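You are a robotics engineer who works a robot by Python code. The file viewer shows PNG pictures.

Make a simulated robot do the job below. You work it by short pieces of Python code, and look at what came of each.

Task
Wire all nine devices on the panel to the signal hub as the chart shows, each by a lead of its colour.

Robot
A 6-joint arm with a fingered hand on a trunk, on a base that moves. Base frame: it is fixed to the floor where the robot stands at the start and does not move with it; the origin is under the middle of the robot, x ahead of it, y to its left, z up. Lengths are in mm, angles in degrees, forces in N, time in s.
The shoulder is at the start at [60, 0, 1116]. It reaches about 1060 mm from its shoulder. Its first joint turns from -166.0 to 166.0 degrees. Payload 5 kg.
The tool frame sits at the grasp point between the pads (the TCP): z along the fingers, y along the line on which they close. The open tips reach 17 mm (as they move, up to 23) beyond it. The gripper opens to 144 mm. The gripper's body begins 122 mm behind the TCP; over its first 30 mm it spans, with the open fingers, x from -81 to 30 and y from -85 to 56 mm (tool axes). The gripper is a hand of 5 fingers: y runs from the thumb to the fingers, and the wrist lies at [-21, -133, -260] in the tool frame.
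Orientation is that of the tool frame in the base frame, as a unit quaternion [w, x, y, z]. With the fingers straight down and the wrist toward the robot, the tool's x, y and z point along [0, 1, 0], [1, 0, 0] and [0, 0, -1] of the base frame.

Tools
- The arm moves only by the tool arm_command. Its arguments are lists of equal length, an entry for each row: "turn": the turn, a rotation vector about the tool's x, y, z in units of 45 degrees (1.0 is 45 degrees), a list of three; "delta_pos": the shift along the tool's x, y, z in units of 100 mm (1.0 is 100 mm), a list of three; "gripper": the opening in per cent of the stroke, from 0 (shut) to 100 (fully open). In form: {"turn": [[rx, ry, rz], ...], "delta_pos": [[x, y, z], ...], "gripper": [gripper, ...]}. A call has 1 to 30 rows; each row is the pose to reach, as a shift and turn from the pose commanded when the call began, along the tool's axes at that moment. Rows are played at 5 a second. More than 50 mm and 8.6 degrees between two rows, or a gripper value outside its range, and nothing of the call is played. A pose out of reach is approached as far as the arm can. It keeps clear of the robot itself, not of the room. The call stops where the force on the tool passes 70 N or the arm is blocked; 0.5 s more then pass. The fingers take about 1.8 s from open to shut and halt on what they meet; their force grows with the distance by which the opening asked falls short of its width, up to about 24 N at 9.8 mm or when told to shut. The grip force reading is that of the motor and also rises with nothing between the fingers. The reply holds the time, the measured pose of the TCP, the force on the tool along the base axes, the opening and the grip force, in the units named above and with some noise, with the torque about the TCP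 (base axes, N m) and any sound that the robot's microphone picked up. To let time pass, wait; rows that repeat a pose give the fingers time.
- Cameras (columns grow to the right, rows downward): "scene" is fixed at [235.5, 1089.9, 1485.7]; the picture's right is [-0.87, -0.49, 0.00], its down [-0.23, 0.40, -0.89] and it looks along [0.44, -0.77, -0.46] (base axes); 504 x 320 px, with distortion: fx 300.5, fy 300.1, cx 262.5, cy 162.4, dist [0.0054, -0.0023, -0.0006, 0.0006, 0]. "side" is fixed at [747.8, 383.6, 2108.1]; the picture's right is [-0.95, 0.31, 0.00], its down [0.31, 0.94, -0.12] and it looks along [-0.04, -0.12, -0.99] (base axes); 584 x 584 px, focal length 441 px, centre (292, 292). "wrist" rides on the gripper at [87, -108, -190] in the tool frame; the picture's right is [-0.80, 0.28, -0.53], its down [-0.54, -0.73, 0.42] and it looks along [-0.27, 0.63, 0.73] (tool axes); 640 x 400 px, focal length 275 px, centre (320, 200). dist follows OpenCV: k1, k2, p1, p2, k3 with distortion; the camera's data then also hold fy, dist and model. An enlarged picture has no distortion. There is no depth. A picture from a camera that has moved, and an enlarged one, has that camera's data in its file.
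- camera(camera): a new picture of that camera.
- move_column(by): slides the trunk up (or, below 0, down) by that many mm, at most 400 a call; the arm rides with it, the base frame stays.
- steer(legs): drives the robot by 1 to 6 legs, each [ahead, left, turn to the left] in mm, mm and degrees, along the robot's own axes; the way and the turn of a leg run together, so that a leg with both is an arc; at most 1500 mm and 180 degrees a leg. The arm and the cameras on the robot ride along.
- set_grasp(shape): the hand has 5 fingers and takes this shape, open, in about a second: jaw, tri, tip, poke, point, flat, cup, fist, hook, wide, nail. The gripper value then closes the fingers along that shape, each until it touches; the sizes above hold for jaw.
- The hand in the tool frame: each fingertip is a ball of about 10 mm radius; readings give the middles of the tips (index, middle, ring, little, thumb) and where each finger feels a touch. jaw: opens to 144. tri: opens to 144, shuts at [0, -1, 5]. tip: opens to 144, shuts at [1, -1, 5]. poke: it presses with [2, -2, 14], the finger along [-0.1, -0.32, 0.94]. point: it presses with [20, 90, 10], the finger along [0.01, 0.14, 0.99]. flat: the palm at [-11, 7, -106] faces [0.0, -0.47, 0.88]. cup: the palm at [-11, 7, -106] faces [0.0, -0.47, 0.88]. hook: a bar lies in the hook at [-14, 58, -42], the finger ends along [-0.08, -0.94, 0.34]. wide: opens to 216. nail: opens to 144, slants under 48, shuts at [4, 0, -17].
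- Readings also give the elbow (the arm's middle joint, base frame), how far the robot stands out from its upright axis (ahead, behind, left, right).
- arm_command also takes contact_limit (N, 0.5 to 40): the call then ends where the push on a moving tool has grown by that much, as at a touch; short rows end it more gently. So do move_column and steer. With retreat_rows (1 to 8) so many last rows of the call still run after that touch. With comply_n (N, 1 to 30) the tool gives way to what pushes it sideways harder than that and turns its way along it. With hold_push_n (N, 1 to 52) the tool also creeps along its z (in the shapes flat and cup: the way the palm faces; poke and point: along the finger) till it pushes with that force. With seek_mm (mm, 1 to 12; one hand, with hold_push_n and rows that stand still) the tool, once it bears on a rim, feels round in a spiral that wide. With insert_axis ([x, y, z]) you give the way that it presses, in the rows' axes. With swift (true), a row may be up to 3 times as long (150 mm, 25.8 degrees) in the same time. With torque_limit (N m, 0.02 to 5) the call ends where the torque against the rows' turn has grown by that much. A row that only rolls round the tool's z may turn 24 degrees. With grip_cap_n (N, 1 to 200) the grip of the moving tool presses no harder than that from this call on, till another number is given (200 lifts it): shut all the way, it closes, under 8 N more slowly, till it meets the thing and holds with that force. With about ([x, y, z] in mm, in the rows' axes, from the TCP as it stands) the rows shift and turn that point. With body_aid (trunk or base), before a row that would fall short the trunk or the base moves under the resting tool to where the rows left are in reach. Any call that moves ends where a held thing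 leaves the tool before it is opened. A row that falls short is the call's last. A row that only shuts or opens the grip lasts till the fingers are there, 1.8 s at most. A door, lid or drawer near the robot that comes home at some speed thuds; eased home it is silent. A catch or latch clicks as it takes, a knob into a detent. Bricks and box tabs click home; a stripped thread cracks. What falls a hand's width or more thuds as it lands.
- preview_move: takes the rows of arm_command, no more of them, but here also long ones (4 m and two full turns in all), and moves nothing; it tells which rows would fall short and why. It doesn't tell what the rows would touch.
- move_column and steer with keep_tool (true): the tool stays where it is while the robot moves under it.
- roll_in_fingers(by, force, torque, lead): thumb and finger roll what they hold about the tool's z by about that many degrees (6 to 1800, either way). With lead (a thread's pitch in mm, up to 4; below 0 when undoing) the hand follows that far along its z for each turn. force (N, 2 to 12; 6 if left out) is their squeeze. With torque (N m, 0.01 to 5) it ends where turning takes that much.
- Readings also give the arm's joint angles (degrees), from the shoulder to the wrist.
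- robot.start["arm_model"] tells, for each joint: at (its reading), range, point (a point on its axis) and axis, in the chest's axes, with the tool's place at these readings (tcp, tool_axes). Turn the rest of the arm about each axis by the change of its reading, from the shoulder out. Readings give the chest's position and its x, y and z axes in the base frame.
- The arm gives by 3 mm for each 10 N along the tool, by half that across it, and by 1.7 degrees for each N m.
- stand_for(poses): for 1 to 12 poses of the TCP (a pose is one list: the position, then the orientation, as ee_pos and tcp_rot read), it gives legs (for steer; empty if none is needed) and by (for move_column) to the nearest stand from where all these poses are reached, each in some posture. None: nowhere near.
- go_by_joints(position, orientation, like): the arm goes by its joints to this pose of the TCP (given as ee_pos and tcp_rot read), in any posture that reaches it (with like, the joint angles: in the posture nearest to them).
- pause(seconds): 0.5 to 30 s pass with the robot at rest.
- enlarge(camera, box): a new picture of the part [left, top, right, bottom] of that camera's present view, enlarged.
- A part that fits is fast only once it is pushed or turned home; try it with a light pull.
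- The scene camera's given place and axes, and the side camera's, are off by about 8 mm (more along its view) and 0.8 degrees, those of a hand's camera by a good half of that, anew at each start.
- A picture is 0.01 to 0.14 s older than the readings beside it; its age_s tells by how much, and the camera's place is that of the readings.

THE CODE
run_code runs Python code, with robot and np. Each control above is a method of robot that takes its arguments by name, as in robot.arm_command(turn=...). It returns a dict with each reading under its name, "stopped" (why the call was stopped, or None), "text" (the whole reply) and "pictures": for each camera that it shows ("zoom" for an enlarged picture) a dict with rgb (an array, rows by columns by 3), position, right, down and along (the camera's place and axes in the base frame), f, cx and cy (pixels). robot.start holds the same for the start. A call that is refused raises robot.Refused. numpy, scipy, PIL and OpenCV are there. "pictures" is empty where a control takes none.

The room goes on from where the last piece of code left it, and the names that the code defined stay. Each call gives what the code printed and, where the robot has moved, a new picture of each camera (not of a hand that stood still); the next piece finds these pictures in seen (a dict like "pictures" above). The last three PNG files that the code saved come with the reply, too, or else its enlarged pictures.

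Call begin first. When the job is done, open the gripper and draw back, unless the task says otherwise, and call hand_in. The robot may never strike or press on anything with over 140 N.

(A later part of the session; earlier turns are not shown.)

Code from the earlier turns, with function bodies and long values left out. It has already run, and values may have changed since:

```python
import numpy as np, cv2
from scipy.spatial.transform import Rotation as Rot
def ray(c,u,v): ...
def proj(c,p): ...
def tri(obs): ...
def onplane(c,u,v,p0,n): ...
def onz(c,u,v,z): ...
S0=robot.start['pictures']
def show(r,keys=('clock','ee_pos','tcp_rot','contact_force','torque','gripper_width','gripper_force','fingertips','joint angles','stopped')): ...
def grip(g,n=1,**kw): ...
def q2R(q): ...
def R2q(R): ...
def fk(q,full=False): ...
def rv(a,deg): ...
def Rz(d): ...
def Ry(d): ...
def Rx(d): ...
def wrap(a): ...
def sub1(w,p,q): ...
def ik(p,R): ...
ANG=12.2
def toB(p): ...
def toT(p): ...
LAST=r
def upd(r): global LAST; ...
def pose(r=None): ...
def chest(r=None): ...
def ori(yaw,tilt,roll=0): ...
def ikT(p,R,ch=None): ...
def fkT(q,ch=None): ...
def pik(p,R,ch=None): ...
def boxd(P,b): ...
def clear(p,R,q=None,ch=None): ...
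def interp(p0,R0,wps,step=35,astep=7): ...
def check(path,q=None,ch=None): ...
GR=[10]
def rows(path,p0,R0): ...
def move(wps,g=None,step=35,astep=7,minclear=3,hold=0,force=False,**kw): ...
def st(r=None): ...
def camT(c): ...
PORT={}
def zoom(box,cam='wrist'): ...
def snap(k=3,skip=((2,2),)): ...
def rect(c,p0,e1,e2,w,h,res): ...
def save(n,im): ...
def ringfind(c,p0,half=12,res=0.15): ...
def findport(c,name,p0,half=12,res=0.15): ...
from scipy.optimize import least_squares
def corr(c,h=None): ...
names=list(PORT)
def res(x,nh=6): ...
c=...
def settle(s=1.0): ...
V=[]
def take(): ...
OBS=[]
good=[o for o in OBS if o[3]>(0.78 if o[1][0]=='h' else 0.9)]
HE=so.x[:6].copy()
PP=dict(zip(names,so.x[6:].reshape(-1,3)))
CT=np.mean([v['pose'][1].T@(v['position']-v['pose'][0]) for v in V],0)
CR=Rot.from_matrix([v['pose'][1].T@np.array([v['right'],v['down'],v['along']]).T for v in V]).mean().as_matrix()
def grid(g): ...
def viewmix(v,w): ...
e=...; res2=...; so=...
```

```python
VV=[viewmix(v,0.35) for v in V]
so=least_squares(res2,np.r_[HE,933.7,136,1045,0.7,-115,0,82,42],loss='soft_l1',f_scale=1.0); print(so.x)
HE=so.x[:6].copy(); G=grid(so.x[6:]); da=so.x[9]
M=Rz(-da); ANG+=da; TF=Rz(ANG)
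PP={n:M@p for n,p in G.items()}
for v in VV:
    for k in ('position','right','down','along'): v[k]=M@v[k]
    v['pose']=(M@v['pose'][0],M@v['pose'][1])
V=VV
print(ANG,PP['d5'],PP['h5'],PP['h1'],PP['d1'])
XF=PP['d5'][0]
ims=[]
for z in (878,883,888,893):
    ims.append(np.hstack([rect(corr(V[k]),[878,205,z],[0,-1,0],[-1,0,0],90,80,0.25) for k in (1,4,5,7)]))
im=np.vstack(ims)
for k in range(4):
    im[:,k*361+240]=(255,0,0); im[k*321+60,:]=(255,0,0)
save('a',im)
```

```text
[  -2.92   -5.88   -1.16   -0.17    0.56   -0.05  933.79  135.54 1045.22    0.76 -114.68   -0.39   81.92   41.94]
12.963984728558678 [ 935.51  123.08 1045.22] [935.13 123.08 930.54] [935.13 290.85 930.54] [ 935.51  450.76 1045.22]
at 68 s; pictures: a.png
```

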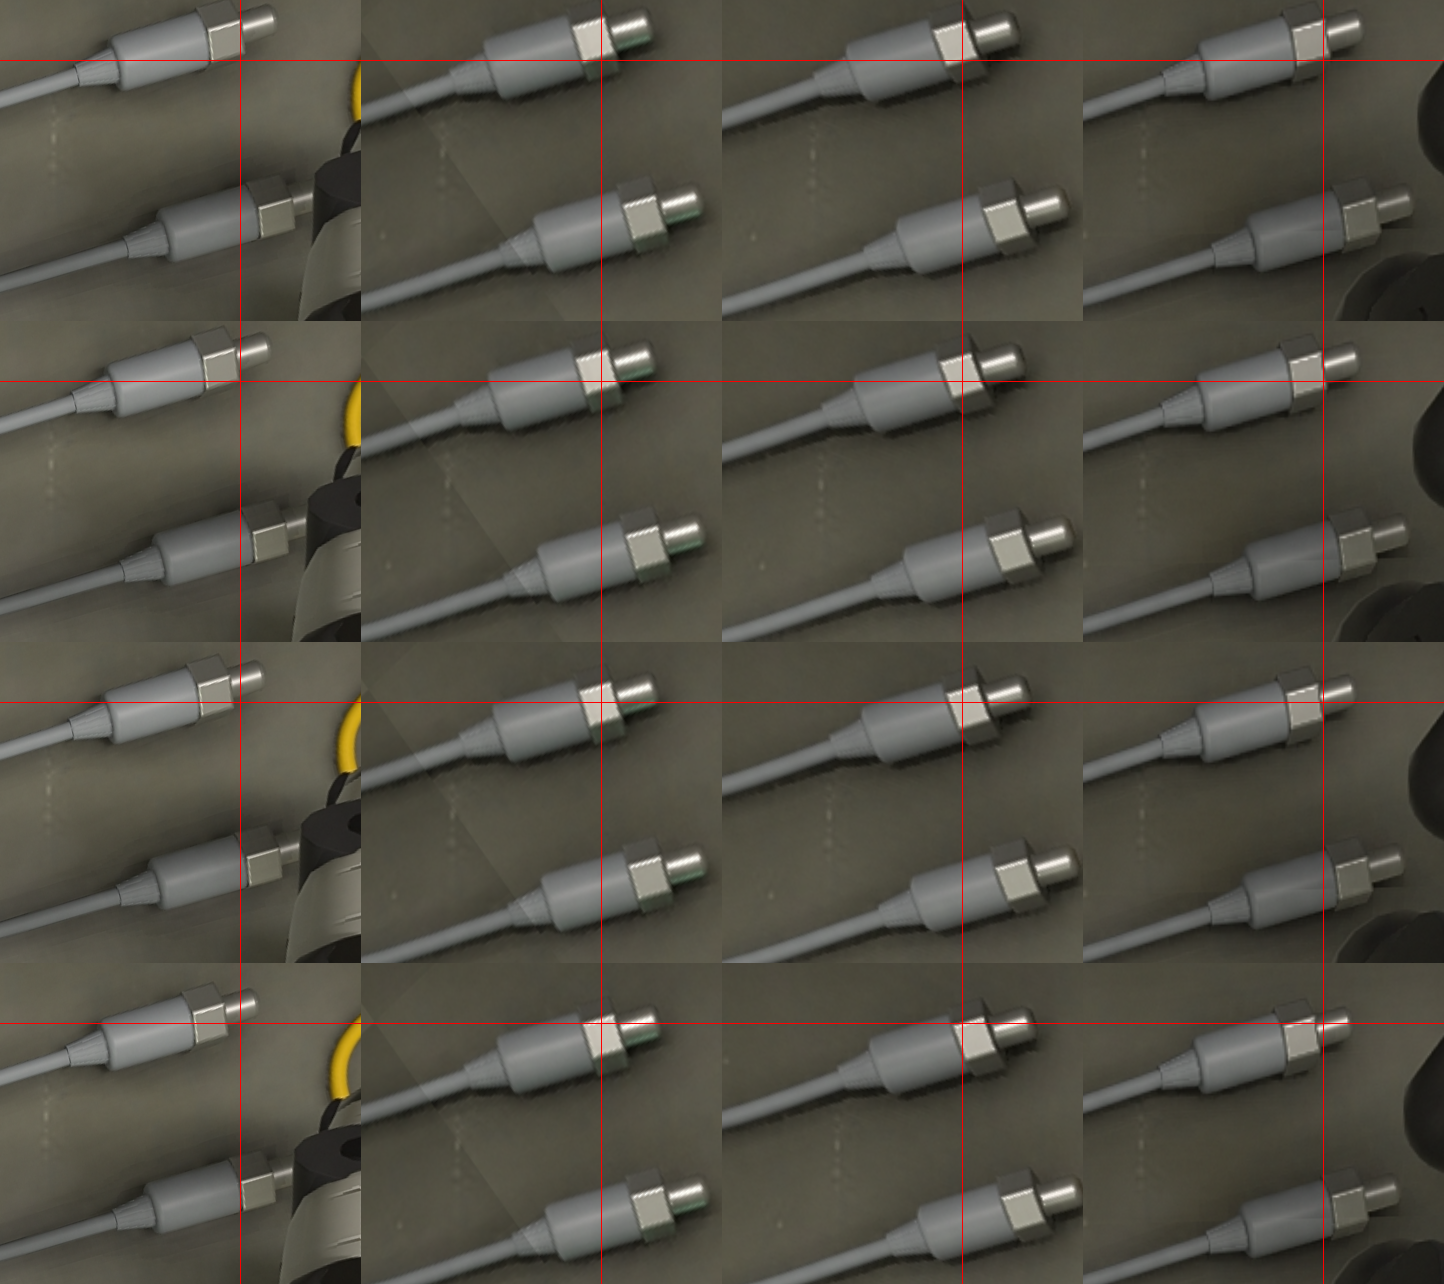

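```python
ims=[]
for z in (858,861,868.5):
    ims.append(np.hstack([rect(corr(V[k]),[890,200,z],[0,-1,0],[-1,0,0],90,80,0.25) for k in (1,4,5,7)]))
im=np.vstack(ims)
for k in range(4):
    im[:,k*361+240]=(255,0,0)
for k in range(3): im[k*321+60,:]=(255,0,0)
save('a',im)
print([corr(V[k])['position'] for k in (1,4,5,7)])
save('b',rect(corr(V[7]),[870,190,868.5],[np.cos(np.radians(-75)),np.sin(np.radians(-75)),0],[np.sin(np.radians(-75)),-np.cos(np.radians(-75)),0],80,30,0.0625))
```

```text
[array([ 808.74,  275.2 , 1184.01]), array([ 664.11,  121.57, 1315.42]), array([ 690.33,   60.09, 1290.5 ]), array([ 712.95,  249.08, 1234.46])]
at 68 s; pictures: a.png, b.png
```

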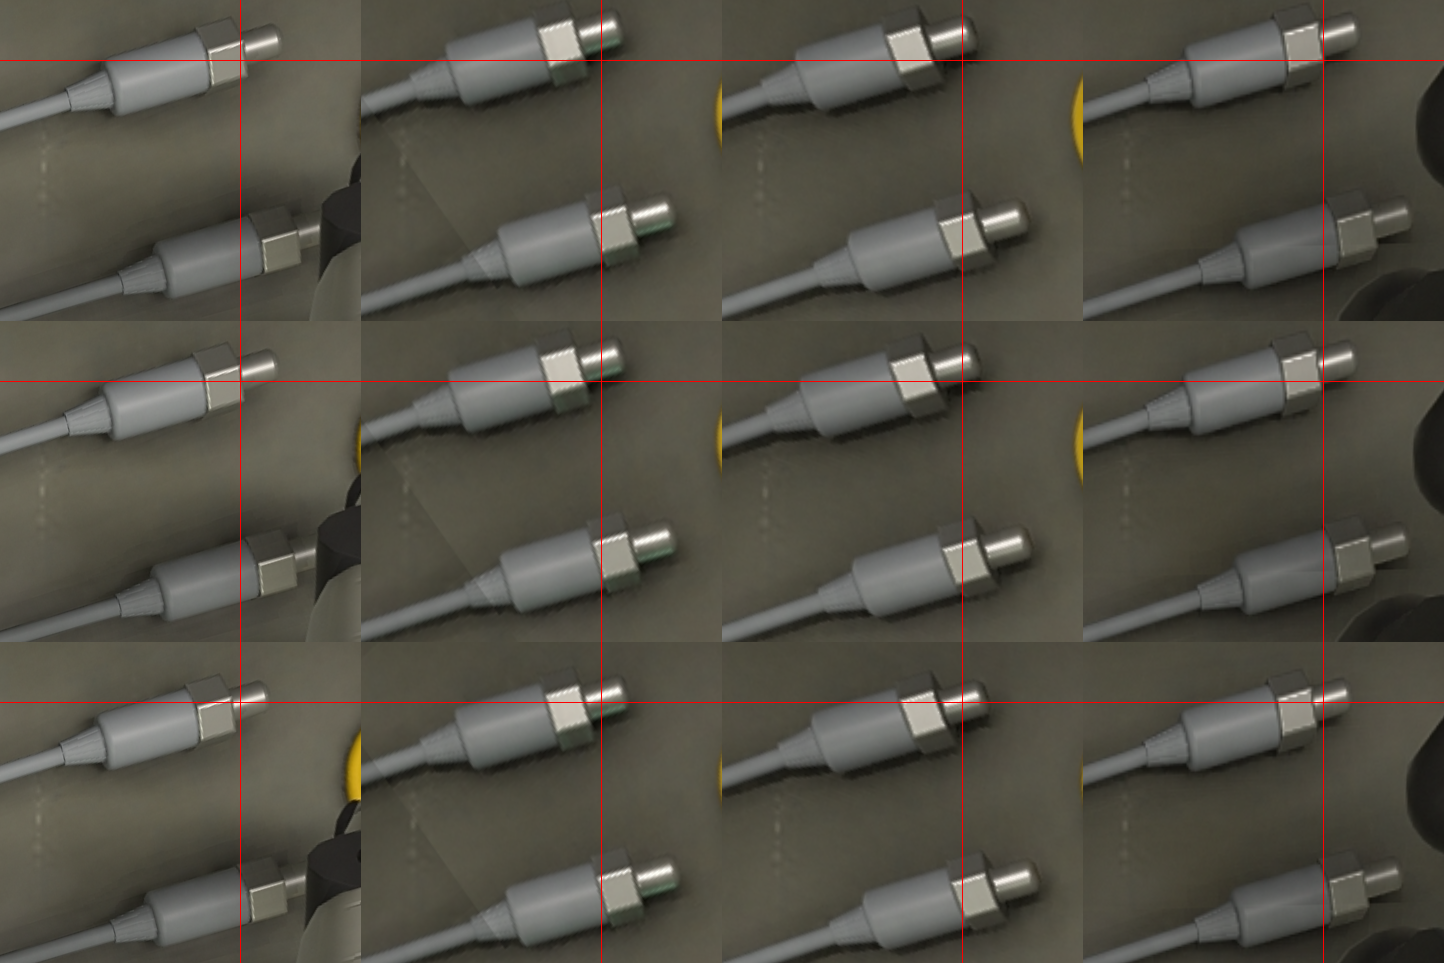

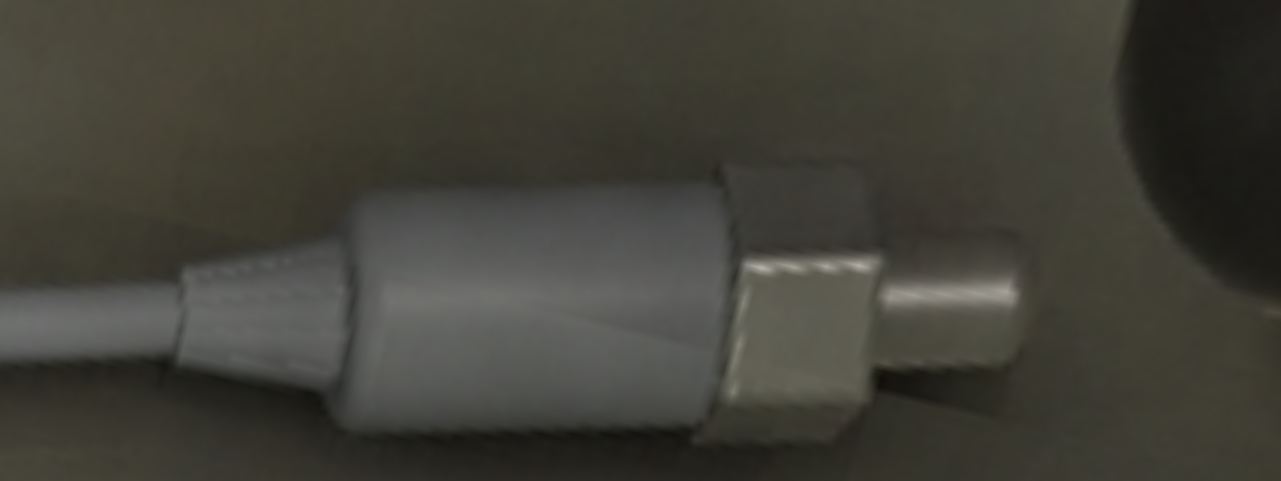

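```python
ZT=860.; ZP=867.5
BOX={'table':([480,-410,0],[1060,660,ZT]),'panel':([990,-260,ZT],[1060,520,1560]),'dev':([935,-240,1026],[995,487,1135]),'hub':([935,-78,905],[995,323,980]),'wall':([-900,-600,0],[1500,-430,2500]),'fence':([-700,690,0],[330,1000,2200])}
def look(k=3):
    settle(0.8); v=snap(k); v['pose']=pose(); return corr(viewmix(v,0.35))
def top(c,x0,x1,y0,y1,res=0.6,z=None,gridstep=50):
    im=rect(c,[(x0+x1)/2,(y0+y1)/2,ZP if z is None else z],[0,-1,0],[-1,0,0],y1-y0,x1-x0,res).copy()
    if gridstep:
        for x in np.arange(np.ceil(x0/gridstep)*gridstep,x1+1,gridstep):
            j=int(round((x1-x)/res)); cv2.putText(im,str(int(x)),(2,j+4),0,0.42,(255,255,255),1)
            for y in np.arange(np.ceil(y0/gridstep)*gridstep,y1+1,gridstep):
                i=int(round((y1-y)/res)); cv2.drawMarker(im,(i,j),(255,80,80),cv2.MARKER_CROSS,5,1)
        for y in np.arange(np.ceil(y0/gridstep)*gridstep,y1+1,gridstep):
            cv2.putText(im,str(int(y)),(int((y1-y)/res)-14,im.shape[0]-4),0,0.42,(255,255,255),1)
    return im
move([([700,-150,1100],ori(75,0))],minclear=25)
v1=look(); st()
save('a',top(v1,480,950,-400,300,0.5))
```

```text
t 72.5 p [ 702.7 -148.5 1098.3] F [-0.3  0.7 -0.1] w 11.8 gf 0.0 q [37, 10, 0, 100, 10, 44, -47]
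at 72 s; pictures: scene, wrist, side, a.png
```

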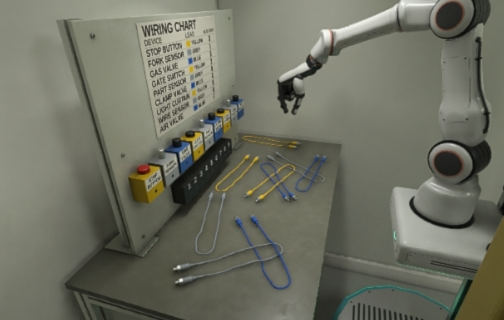

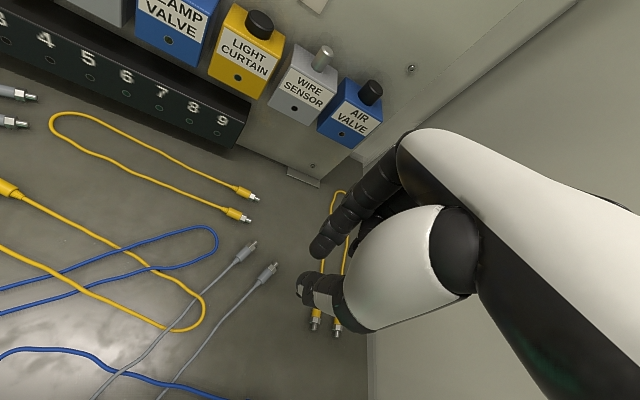

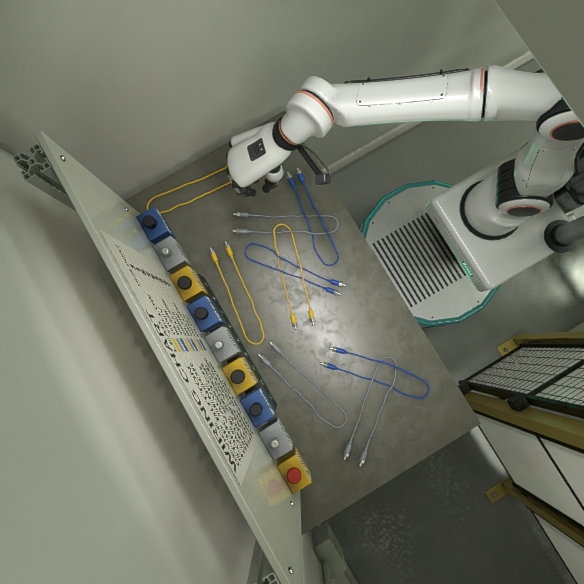

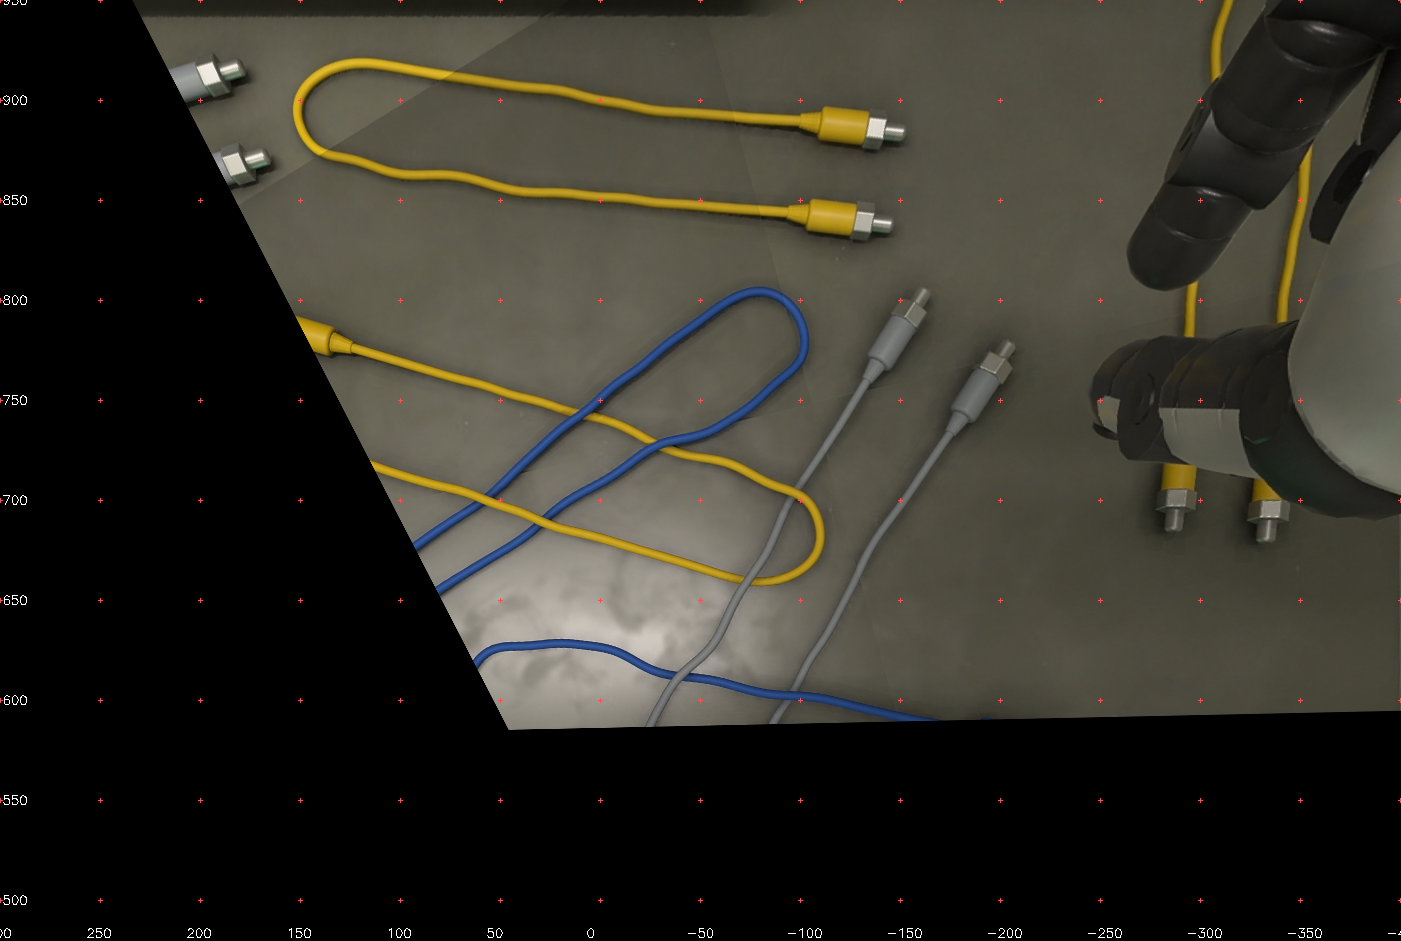

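```python
from scipy.optimize import minimize
from scipy.ndimage import map_coordinates
def dirv(yaw,pitch=0):
    y,p=np.radians(yaw),np.radians(pitch); return np.array([np.cos(y)*np.cos(p),np.sin(y)*np.cos(p),np.sin(p)])
# plug: origin = middle of the coloured body; s along the axis toward the pin
S_REAR,S_NUT,S_FACE,S_TIP=-11.5,11.5,20.5,30.5
def contour(c,o,a,parts=('body','pin','nut','boot')):
    v=c['position']-o; v/=np.linalg.norm(v); n=np.cross(a,v); n/=np.linalg.norm(n); u=np.cross(n,a)
    P=[];N=[];W=[]
    def side(s0,s1,r0,r1,k,w):
        for sg in (1,-1):
            for t in np.linspace(0,1,k): P.append(o+a*(s0+(s1-s0)*t)+sg*n*(r0+(r1-r0)*t));N.append(n);W.append(w)
    def arc(s,r,k,w,lim=70,sg=1):
        for t in np.radians(np.linspace(-lim,lim,k)): P.append(o+a*s+r*(n*np.sin(t)+sg*u*np.cos(t)));N.append(a);W.append(w)
    ca=a@v
    if 'body' in parts: side(-9.5,10,7,7,12,1)
    if 'front' in parts: side(4,10,7,7,5,1)
    if 'boot' in parts: side(-21,-14,2.9,4.2,4,0.7)
    if 'pin' in parts:
        side(23,28.5,4,4,5,1); arc(S_TIP-0.4,3.3,5,0.8,60,-1 if ca>0 else 1)
    if 'nut' in parts: arc(S_NUT,7.3,9,1); arc(S_FACE,7.8,7,0.6,60)
    return np.array(P),np.array(N),np.array(W)
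def prep(c,sig=1.0):
    im=c['rgb'].astype(np.float32); L=np.log(im+12); m=L.mean(2,keepdims=True)
    f=np.concatenate([m,(L-m)*np.array([2.5,2.5,4],np.float32)],2).astype(np.float32)
    return cv2.GaussianBlur(f,(0,0),sig)
def samp(F,uv):
    uv=uv.astype(np.float32).reshape(1,-1,2); return cv2.remap(F,uv[...,0],uv[...,1],cv2.INTER_LINEAR,borderMode=cv2.BORDER_REPLICATE)[0]
def score(c,F,o,a,d=0.6,parts=('body','pin','nut','boot')):
    P,N,W=contour(c,o,a,parts)
    g=np.linalg.norm(samp(F,proj(c,P+N*d))-samp(F,proj(c,P-N*d)),axis=1)
    return float((W*np.tanh(g/0.5)).sum()/W.sum())
def fitflat(c,x,y,yaw,rad=8,arad=15,z=None):
    z=ZP if z is None else z
    pxmm=c['f']/np.linalg.norm(np.array([x,y,z])-c['position'])
    F=prep(c,0.8*pxmm); cand=[]
    for dy in np.arange(-arad,arad+1,5):
        a=dirv(yaw+dy); P,N,W=contour(c,np.array([x,y,z]),a)
        gx=np.array([[i,j,0] for i in np.arange(-rad,rad+.1,1.0) for j in np.arange(-rad,rad+.1,1.0)])
        sc_=[]
        for gg in np.array_split(gx,max(1,len(gx)//300)):
            A=P[None]+gg[:,None]
            g=np.linalg.norm(samp(F,proj(c,A+N*1.2))-samp(F,proj(c,A-N*1.2)),axis=1).reshape(len(gg),-1)
            sc_.append((np.tanh(g/0.5)*W).sum(1)/W.sum())
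        sc_=np.concatenate(sc_); i=sc_.argmax(); cand.append((sc_[i],x+gx[i,0],y+gx[i,1],yaw+dy))
    F=prep(c,0.3*pxmm); best=None
    for _,*x0 in sorted(cand)[-3:]:
        x0=np.array(x0)
        so=minimize(lambda t:-score(c,F,np.array([t[0],t[1],z]),dirv(t[2])),x0,method='Nelder-Mead',options=dict(initial_simplex=np.vstack([x0,x0+np.diag([.7,.7,3])]),xatol=.02,fatol=1e-4))
        if best is None or so.fun<best.fun: best=so
    return np.array([best.x[0],best.x[1],z]),float(best.x[2]),-best.fun
def overlay(c,o,a,half=45,out=400,parts=('body','pin','nut','boot')):
    uv=proj(c,o+a*6); h=half*c['f']/((o-c['position'])@c['along']); s=out/(2*h)
    M=np.array([[s,0,out/2-s*uv[0]],[0,s,out/2-s*uv[1]]]); im=cv2.warpAffine(c['rgb'],M,(out,out),flags=cv2.INTER_CUBIC)
    im=(255*(im/255.)**0.75).astype(np.uint8)
    for q in proj(c,contour(c,o,a,parts)[0]):
        q=M@np.r_[q,1]; cv2.circle(im,(int(q[0]*8),int(q[1]*8)),8,(255,0,0),-1,cv2.LINE_AA,3)
    return im
ims=[]
for x,y,yaw in [(888,-122,-95),(842,-116,-95),(778,-146,-33),(753,-187,-33)]:
    o,yw,s_=fitflat(v1,x,y,yaw); print(o,yw,s_); ims.append(overlay(v1,o,dirv(yw),out=330))
move([([740,200,1080],ori(60,10)),([790,460,1000],ori(41,38))],minclear=25)
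v2=look(); st()
save('a',np.hstack(ims))
save('b',top(v2,550,950,200,650,0.6))
```

```text
[ 886.74 -120.87  867.5 ] -101.5956322778238 0.9026855332121043
[ 841.04 -114.8   867.5 ] -101.75487082304176 0.8981266928915406
[ 778.5  -145.08  867.5 ] -32.70531196291018 0.564876670831106
[ 751.93 -186.84  867.5 ] -32.973775233308956 0.6061489431738434
t 77.9 p [ 792.2  455.8 1000.7] F [0.  0.1 0. ] w 11.8 gf 0.1 q [-35, 19, 0, 113, -90, 39, 152]
at 78 s; pictures: scene, wrist, side, a.png, b.png
```

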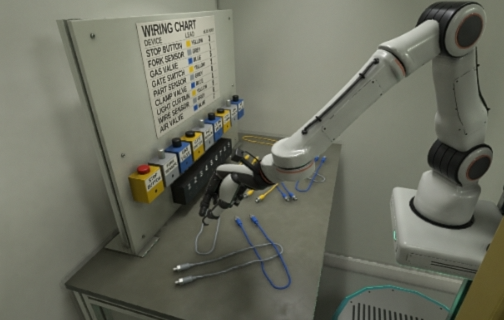

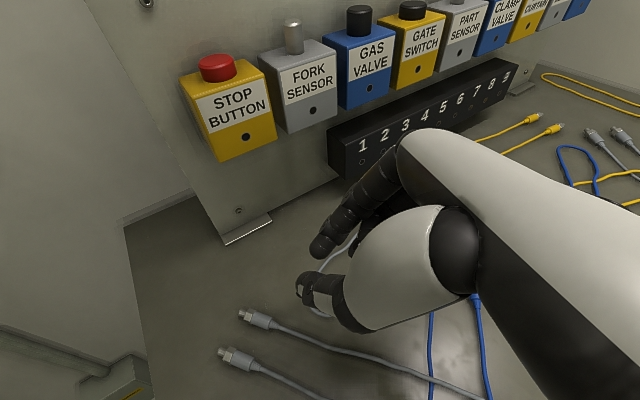

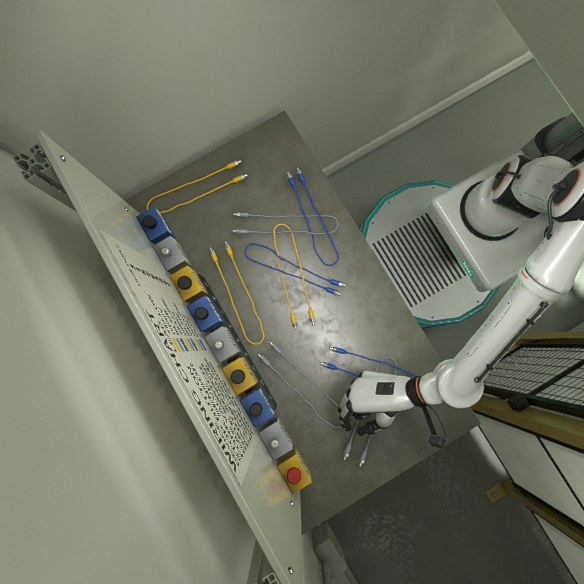

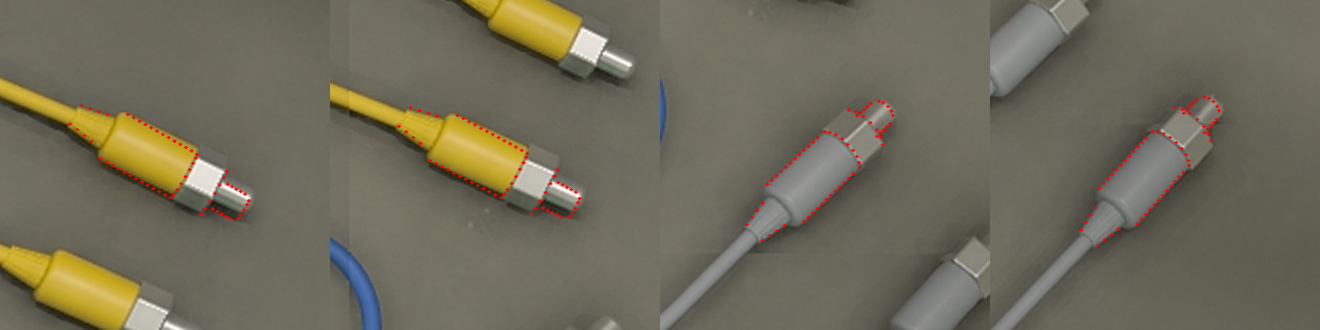

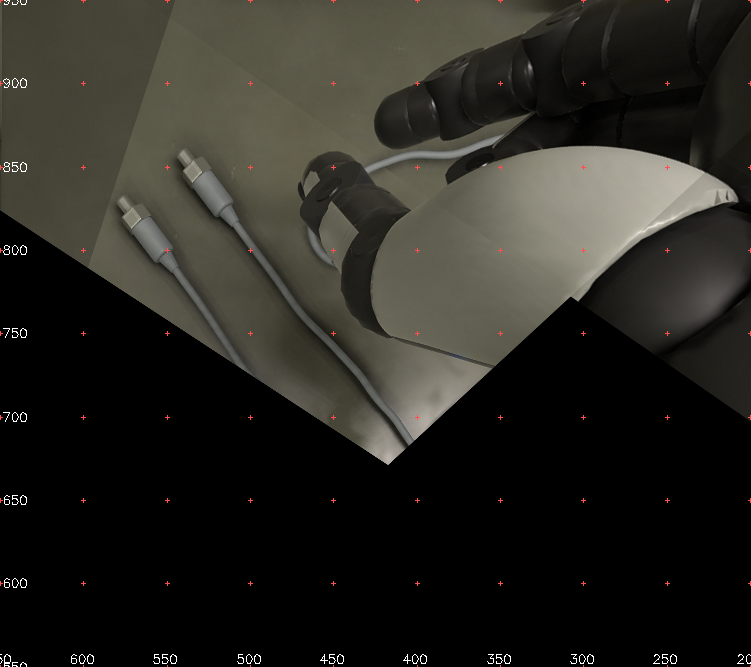

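```python
RB=7.0; RP=4.0
def contour(c,o,a,parts=('body','pin','nut','boot')):
    v=c['position']-o; v/=np.linalg.norm(v); n=np.cross(a,v); n/=np.linalg.norm(n); u=np.cross(n,a)
    P=[];N=[];W=[]
    def side(s0,s1,r0,r1,k,w):
        for sg in (1,-1):
            for t in np.linspace(0,1,k): P.append(o+a*(s0+(s1-s0)*t)+sg*n*(r0+(r1-r0)*t));N.append(n);W.append(w)
    def arc(s,r,k,w,lim=70,sg=1):
        for t in np.radians(np.linspace(-lim,lim,k)): P.append(o+a*s+r*(n*np.sin(t)+sg*u*np.cos(t)));N.append(a);W.append(w)
    ca=a@v
    if 'body' in parts: side(-9.5,10,RB,RB,12,1)
    if 'front' in parts: side(4,10,RB,RB,5,1)
    if 'boot' in parts: side(-21,-14,2.9,4.2,4,0.5)
    if 'pin' in parts:
        side(23,28.5,RP,RP,5,1); arc(S_TIP-0.4,3.3,5,0.8,60,-1 if ca>0 else 1)
    if 'nut' in parts: arc(S_NUT,7.3,9,1); arc(S_FACE,7.8,7,0.6,60)
    return np.array(P),np.array(N),np.array(W)
def score(c,F,o,a,d=0.4,parts=('body','pin','nut','boot')):
    P,N,W=contour(c,o,a,parts)
    g=np.linalg.norm(samp(F,proj(c,P+N*d))-samp(F,proj(c,P-N*d)),axis=1)
    return float((W*np.sqrt(g+0.01)).sum()/W.sum())
for RB in (6.8,7,7.25,7.5,7.75):
    print(RB,[np.round(np.hstack(fitflat(v1,x,y,yaw,3,10)),2).tolist() for x,y,yaw in [(888,-122,-95),(778,-146,-33)]],np.hstack(fitflat(v2,833,522,35,4,10)))
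```

```text
6.8 [[887.08, -120.85, 867.5, -95.67, 0.96], [778.47, -145.14, 867.5, -32.7, 0.5]] [833.59 522.34 867.5   36.84   0.6 ]
7 [[886.69, -120.82, 867.5, -95.49, 0.97], [778.47, -145.12, 867.5, -32.7, 0.5]] [833.64 522.3  867.5   36.88   0.65]
7.25 [[886.69, -120.76, 867.5, -95.5, 0.99], [778.55, -145.08, 867.5, -32.8, 0.49]] [833.7  522.25 867.5   36.98   0.67]
7.5 [[886.88, -120.78, 867.5, -95.66, 0.98], [778.6, -145.0, 867.5, -32.89, 0.45]] [833.73 522.2  867.5   37.1    0.63]
7.75 [[887.09, -120.85, 867.5, -95.75, 0.98], [778.74, -144.74, 867.5, -33.15, 0.41]] [833.89 522.08 867.5   37.5    0.56]
at 78 s; pictures: none, as the robot has not moved
```

```python
RB=7.2
GP=np.array([0.,-0.8,5.0])   # pinch centre in the tool frame
TILT=35
def tcp_for(o,R,gp=None): return np.asarray(o,float)-R@(GP if gp is None else gp)
def zlook(o,half=50):
    "one enlarged wrist picture round a point (call after settling)"
    p,R=pose(); c=dict(position=p+R@CT,f=274.7,cx=320.,cy=200.); c['right'],c['down'],c['along']=(R@CR).T; c=corr(c)
    uv=proj(c,o); h=max(half*274.7/((o-c['position'])@c['along']),33.4)
    z=zoom([max(0,uv[0]-1.6*h),max(0,uv[1]-h),min(640,uv[0]+1.6*h),min(400,uv[1]+h)]); z['cx']-=.5; z['cy']-=.5; z['pose']=(p,R)
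    return corr(viewmix(z,0.35))
o,yw,s_=fitflat(v2,833.7,522.3,37,3,10)
R=ori(yw,TILT)
move([(tcp_for(o+[0,0,45],R),R)],g=20); settle(0.8); st()
c=zlook(o); o,yw,s_=fitflat(c,o[0],o[1],yw,3,10); print(o,yw,s_)
im1=overlay(c,o,dirv(yw))
R=ori(yw,TILT)
move([(tcp_for([o[0],o[1],ZT+20],R),R)],step=15,minclear=-5); settle(0.5); st()
r=move([(tcp_for([o[0],o[1],ZT+6],R),R)],step=1.5,contact_limit=2.5,force=True); print(r['text'])
settle(0.5); st(); p,Rm=pose(); print('pinch centre',p+Rm@GP)
c=zlook(o); save('a',np.hstack([im1,overlay(c,o,dirv(yw))]))
```

```text
t 80.0 p [828.8 522.9 914.2] F [ 0.2 -0.6 -0.1] w 24.1 gf 0.0 q [-40, 38, 0, 96, -87, 46, 150]
[833.   522.66 867.5 ] 36.58645724513678 0.5322860005595111
t 81.5 p [832.1 519.8 884.2] F [-0.1  0.2  0.4] w 24.1 gf 0.1 q [-39, 41, 0, 95, -90, 45, 155]
STOPPED stopped in row 6: the force on the tool changed by as much as was asked; the commanded pose now lies on the row's line, as far along as the tool got
clock: 83.2
ee_pos: [693.8, 692.5, 877.9]
tcp_rot: [-0.128, 0.866, 0.399, 0.273]
contact_force: [-0.1, -0.2, 0.9]
torque: [0.02, -0.02, -0.02]
gripper_width: 26.6
gripper_force: 0.1
shape: tip
fingertips: [[1.1, 23.9, 5.7], [-11.7, -4.7, -67.1], [-36.1, -9.8, -78.9], [-52.2, -12.1, -89.0], [0.1, -25.8, 4.2]]
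touch: [-, -, -, -, [-7.4, -28.3, 17.3]]
joint angles: [-39.2, 41.6, 0.0, 95.5, -90.3, 45.2, 156.0]
elbow: [288.4, 408.8, 1357.5]
joints allow a turn about the tool's z of: [150.0, -40.0]
trunk travel left (down, up): [-525.0, 65.0]
robot x, y, heading: [69.6, 187.0, 12.3]
stands out: [752.0, 319.0, 444.0, 319.0]
chest position: [71.8, 189.7, 1114.6]
chest axes: [[0.9765, 0.2154, -0.0011], [-0.2154, 0.9765, -0.0015], [0.0008, 0.0017, 1.0]]
stopped in row 6: the force on the tool changed by as much as was asked; the commanded pose now lies on the row's line, as far along as the tool got
t 83.7 p [831.5 519.1 877.9] F [-0.  -0.5  0.8] w 27.0 gf 0.0 q [-39, 42, 0, 96, -90, 45, 156]
pinch centre [833.37 521.45 873.81]
at 84 s; pictures: scene, wrist, side, a.png
```

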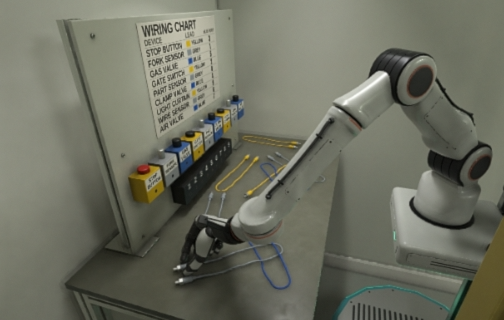

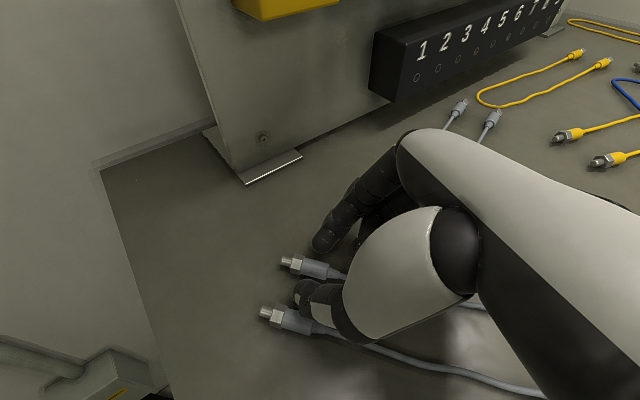

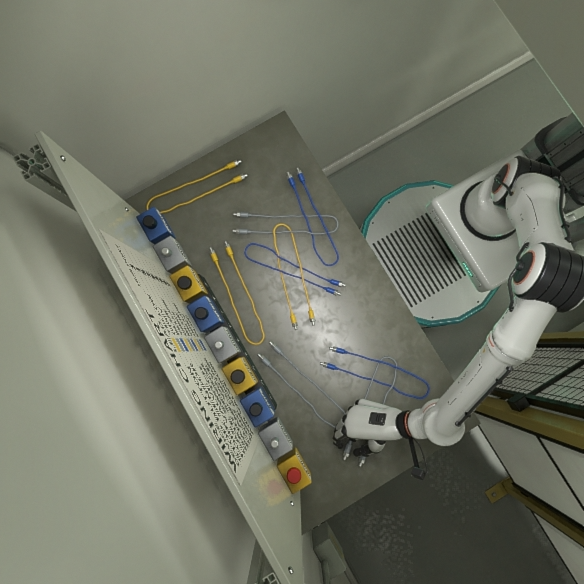

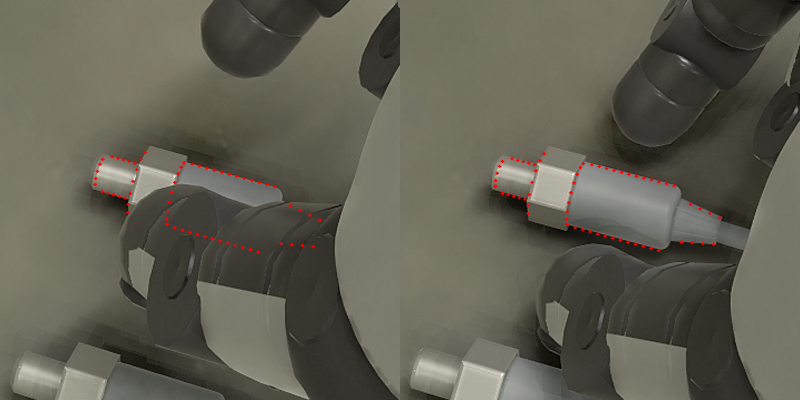

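```python
GR[0]=0
r=upd(grip(0,3)); print(r['text'])
settle(0.5)
c=zlook(o); im1=overlay(c,o,dirv(yw)); print(LAST.get('touch'),LAST['gripper_width'],LAST['gripper_force'])
save('a',im1)
```

```text
clock: 85.6
ee_pos: [692.7, 692.7, 881.8]
tcp_rot: [-0.129, 0.864, 0.4, 0.275]
contact_force: [0.3, -0.3, 8.4]
mean force: [0.36, -0.03, 4.33]
torque: [0.05, -0.01, 0.02]
gripper_width: 6.5
gripper_force: 4.9
shape: tip
fingertips: [[2.9, 3.7, 3.7], [-11.8, -4.7, -76.6], [-35.5, -8.5, -87.3], [-52.2, -9.7, -95.2], [0.0, -10.9, 2.2]]
touch: [[-0.1, 0.0, 7.6], -, -, -, [-0.6, -4.8, 8.1]]
joint angles: [-39.4, 41.2, 0.0, 95.7, -90.4, 45.3, 156.1]
elbow: [291.6, 407.6, 1355.8]
joints allow a turn about the tool's z of: [150.0, -40.0]
trunk travel left (down, up): [-525.0, 65.0]
robot x, y, heading: [69.6, 187.0, 12.3]
stands out: [740.0, 319.0, 444.0, 319.0]
chest position: [71.3, 189.4, 1114.7]
chest axes: [[0.9765, 0.2154, -0.0007], [-0.2154, 0.9765, -0.0013], [0.0004, 0.0014, 1.0]]
[[0.2, 0.6, 8.2], None, None, None, [-1.0, -6.0, 8.2]] 5.9 5.2
at 86 s; pictures: scene, wrist, side, a.png
```

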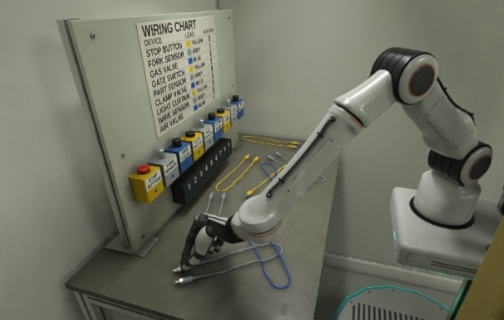

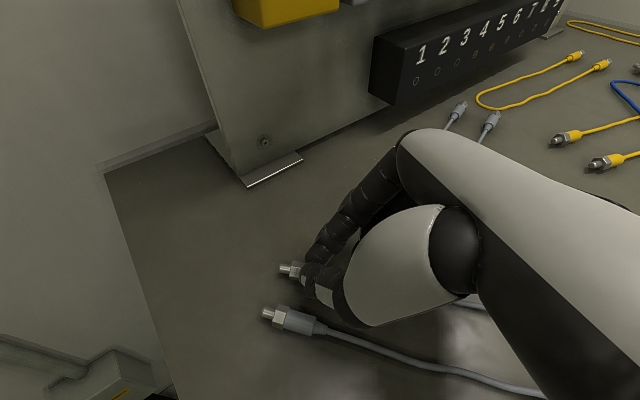

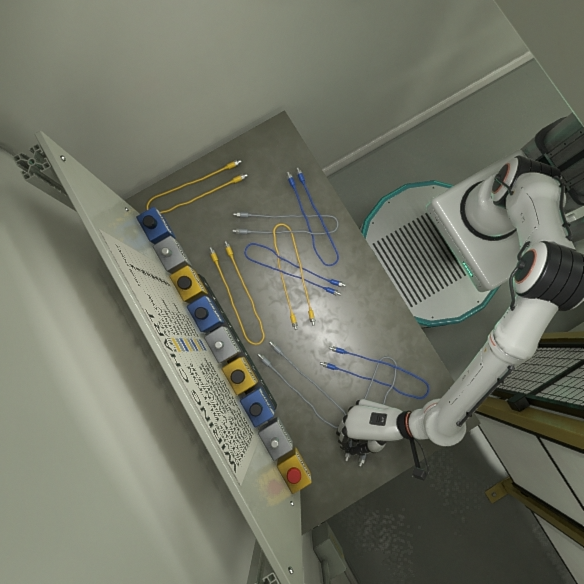

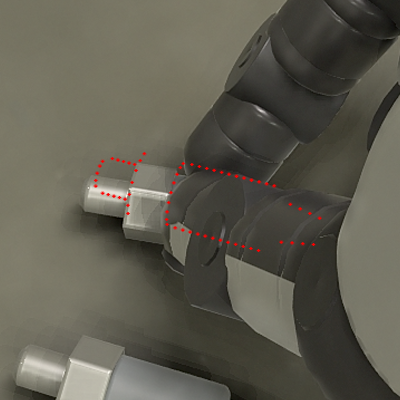

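```python
def ext(cam,o,half=45):
    c=camT(S0[cam]); uv=proj(c,o); h=half*c['f']/((o-c['position'])@c['along'])
    ar=504/320 if cam=='scene' else 1
    z=zoom([uv[0]-ar*h,uv[1]-h,uv[0]+ar*h,uv[1]+h],cam); z['cx']-=.5; z['cy']-=.5; return z
def bright(im,g=0.65): return (255*(im/255.)**g).astype(np.uint8)
a=ext('scene',o,60); b=ext('side',o,80)
save('a',np.hstack([cv2.resize(bright(a['rgb']),(920,584),interpolation=cv2.INTER_CUBIC),bright(b['rgb'])]))
```

```text
at 86 s; pictures: a.png
```

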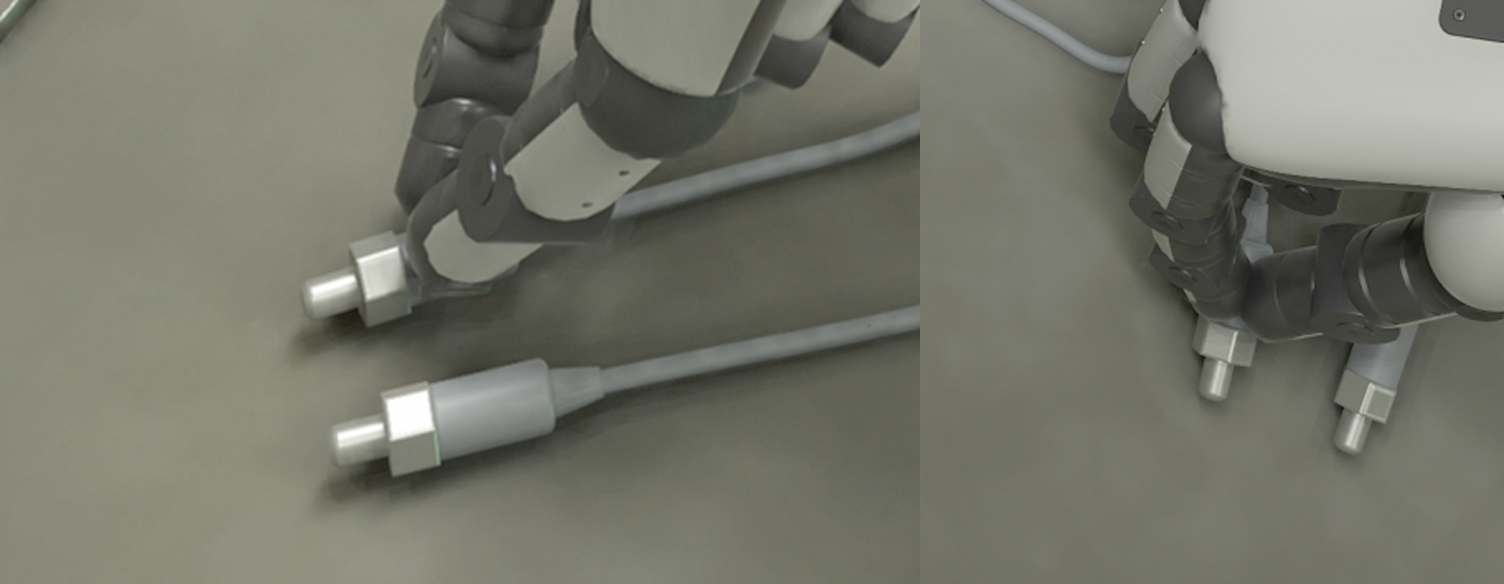

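```python
GR[0]=20; upd(grip(20,3))
p,R=pose(); move([(p+[0,0,70],R)],minclear=-10)
r=upd(robot.set_grasp(shape='nail')); print(r['gripper_width'],r['fingertips'])
ims=[]
for g in (40,30,20,15,10,5,0):
    r=upd(grip(g,3)); settle(0.5); print(g,LAST['gripper_width'],LAST['gripper_force'],np.array(LAST['fingertips'])[[0,4,1,2,3]].tolist())
    if g in (20,10,0):
        p,R=pose(); ims.append(np.vstack([cv2.resize(bright(ext('side',p,70)['rgb']),(440,440)),cv2.resize(bright(zlook(p,45)['rgb']),(440,275)),cv2.resize(bright(ext('scene',p+[0,0,15],60)['rgb']),(440,280))]))
GR[0]=0
save('a',np.hstack(ims))
```

```text
131.2 [[0.2, 79.0, 3.6], [-12.3, -5.1, -66.8], [-35.8, -10.1, -79.2], [-52.1, -12.2, -88.1], [-0.3, -79.4, 4.1]]
40 57.3 0.0 [[0.5, 37.6, -8.3], [0.7, -39.9, -9.1], [-13.3, -4.8, -66.7], [-34.7, -10.3, -78.3], [-52.2, -11.6, -87.7]]
30 42.1 0.1 [[1.1, 32.2, -16.8], [2.2, -32.4, -16.9], [-13.3, -4.8, -66.7], [-34.7, -10.3, -78.3], [-52.2, -11.6, -87.7]]
20 28.7 0.0 [[3.5, 25.1, -16.1], [3.2, -26.5, -17.9], [-11.8, -6.0, -66.6], [-35.5, -10.1, -78.5], [-52.2, -11.6, -87.7]]
15 21.2 0.1 [[3.9, 21.6, -15.9], [3.3, -22.1, -17.9], [-11.8, -6.0, -66.6], [-34.9, -9.8, -78.4], [-52.2, -11.6, -87.7]]
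10 14.0 0.1 [[3.8, 18.2, -15.8], [3.2, -17.9, -17.6], [-11.8, -6.0, -66.6], [-34.9, -9.8, -78.4], [-52.2, -11.6, -87.7]]
5 7.3 0.1 [[5.6, 14.2, -16.0], [3.3, -14.0, -17.6], [-11.8, -6.0, -66.6], [-35.2, -9.6, -77.4], [-51.8, -11.2, -87.7]]
0 0.0 23.4 [[5.0, 8.3, -16.8], [3.8, -7.3, -18.8], [-11.7, -4.6, -82.0], [-36.6, -8.0, -91.5], [-52.4, -7.9, -98.9]]
at 105 s; pictures: scene, wrist, side, a.png
```

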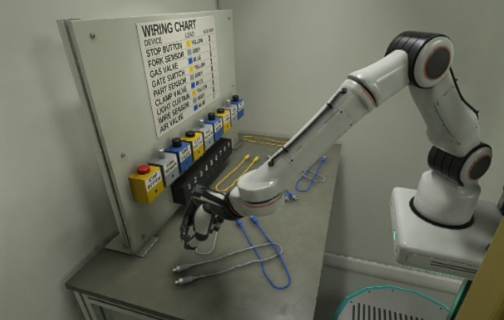

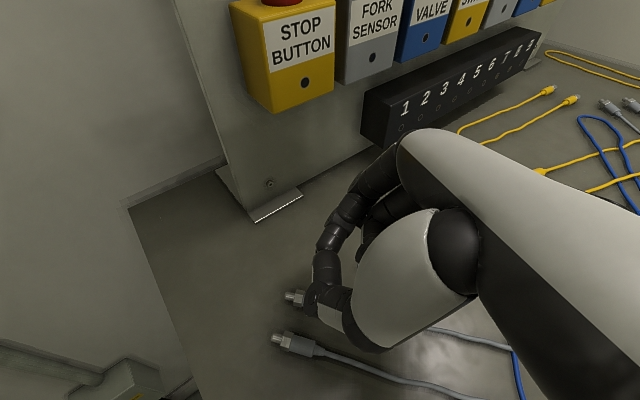

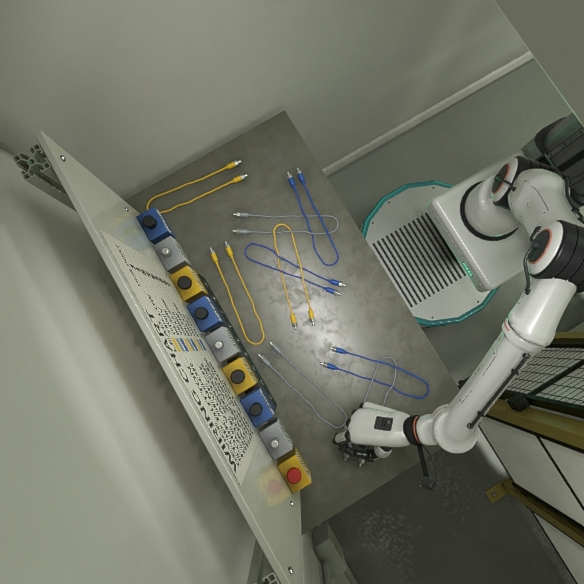

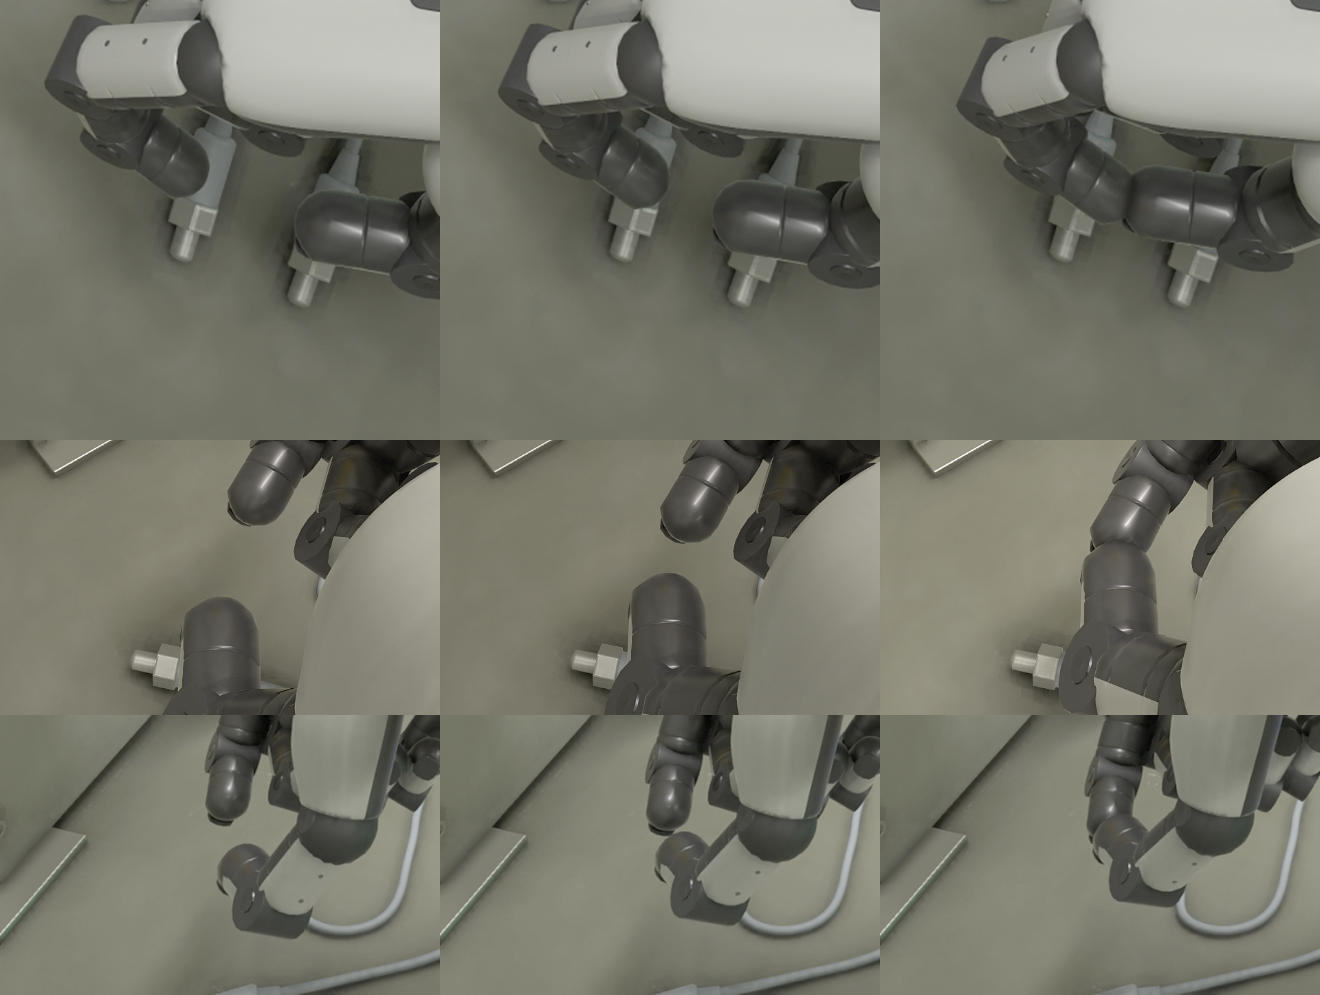

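```python
GR[0]=20; upd(grip(20,3))
HS=np.array([[3,42,-32,11],[5,62,-62,13],[8,45,-105,16],[3,-48,-20,13],[8,-60,-60,17],[10,-45,-110,24],[-15,45,-55,13],[-13,12,-45,12],[-38,42,-62,13],[-36,8,-55,12],[-62,35,-70,13],[-58,5,-65,12],
 [-5,20,-125,35],[-45,20,-125,35],[-20,-30,-155,48],[-21,-70,-178,45],[-21,-100,-218,55],[-21,-133,-260,68],[90,-116,-199,24]],float)
GP=np.array([3.5,-0.3,-17.0]); TILT=30
R=ori(yw,TILT)
move([(tcp_for(o+[0,0,22],R),R)],minclear=-5); settle(0.8); st()
c=zlook(o); o,yw,s_=fitflat(c,o[0],o[1],yw,5,15); print(o,yw,s_)
im1=overlay(c,o,dirv(yw))
R=ori(yw,TILT)
move([(tcp_for([o[0],o[1],ZT+22],R),R)],step=15,minclear=-5); settle(0.5); st()
r=move([(tcp_for([o[0],o[1],ZT+6],R),R)],step=1.5,contact_limit=2.5,force=True); print(r.get('touch'),r['fingertips'])
settle(0.5); st(); p,Rm=pose(); print('pinch centre',p+Rm@GP)
c=zlook(o); save('a',np.hstack([im1,overlay(c,o,dirv(yw)),cv2.resize(bright(ext('scene',o+[-25,-20,15],70)['rgb']),(630,400))]))
```

```text
t 108.6 p [837.8 526.3 872.8] F [0.5 0.5 1.1] w 28.5 gf 0.0 q [-40, 44, 0, 89, -81, 48, 142]
[833.77 523.15 867.5 ] 40.026431107456446 0.6675994320624116
t 110.1 p [837.8 527.1 864.3] F [ 0.7  0.4 -0.2] w 28.3 gf 0.2 q [-39, 44, 0, 90, -83, 45, 143]
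STOPPED stopped in row 3: the force on the tool changed by as much as was asked; the commanded pose now lies on the row's line, as far along as the tool got
[None, None, None, None, [-4.6, -42.9, -13.4]] [[3.2, 24.7, -14.9], [-12.7, -6.4, -65.9], [-34.9, -9.8, -77.4], [-51.0, -12.2, -88.5], [3.0, -25.6, -18.1]]
t 112.0 p [837.8 527.1 864.1] F [-1.4 -0.2  2.5] w 28.3 gf 0.1 q [-39, 44, 0, 90, -83, 44, 143]
pinch centre [833.45 523.79 880.58]
at 112 s; pictures: scene, wrist, side, a.png
```

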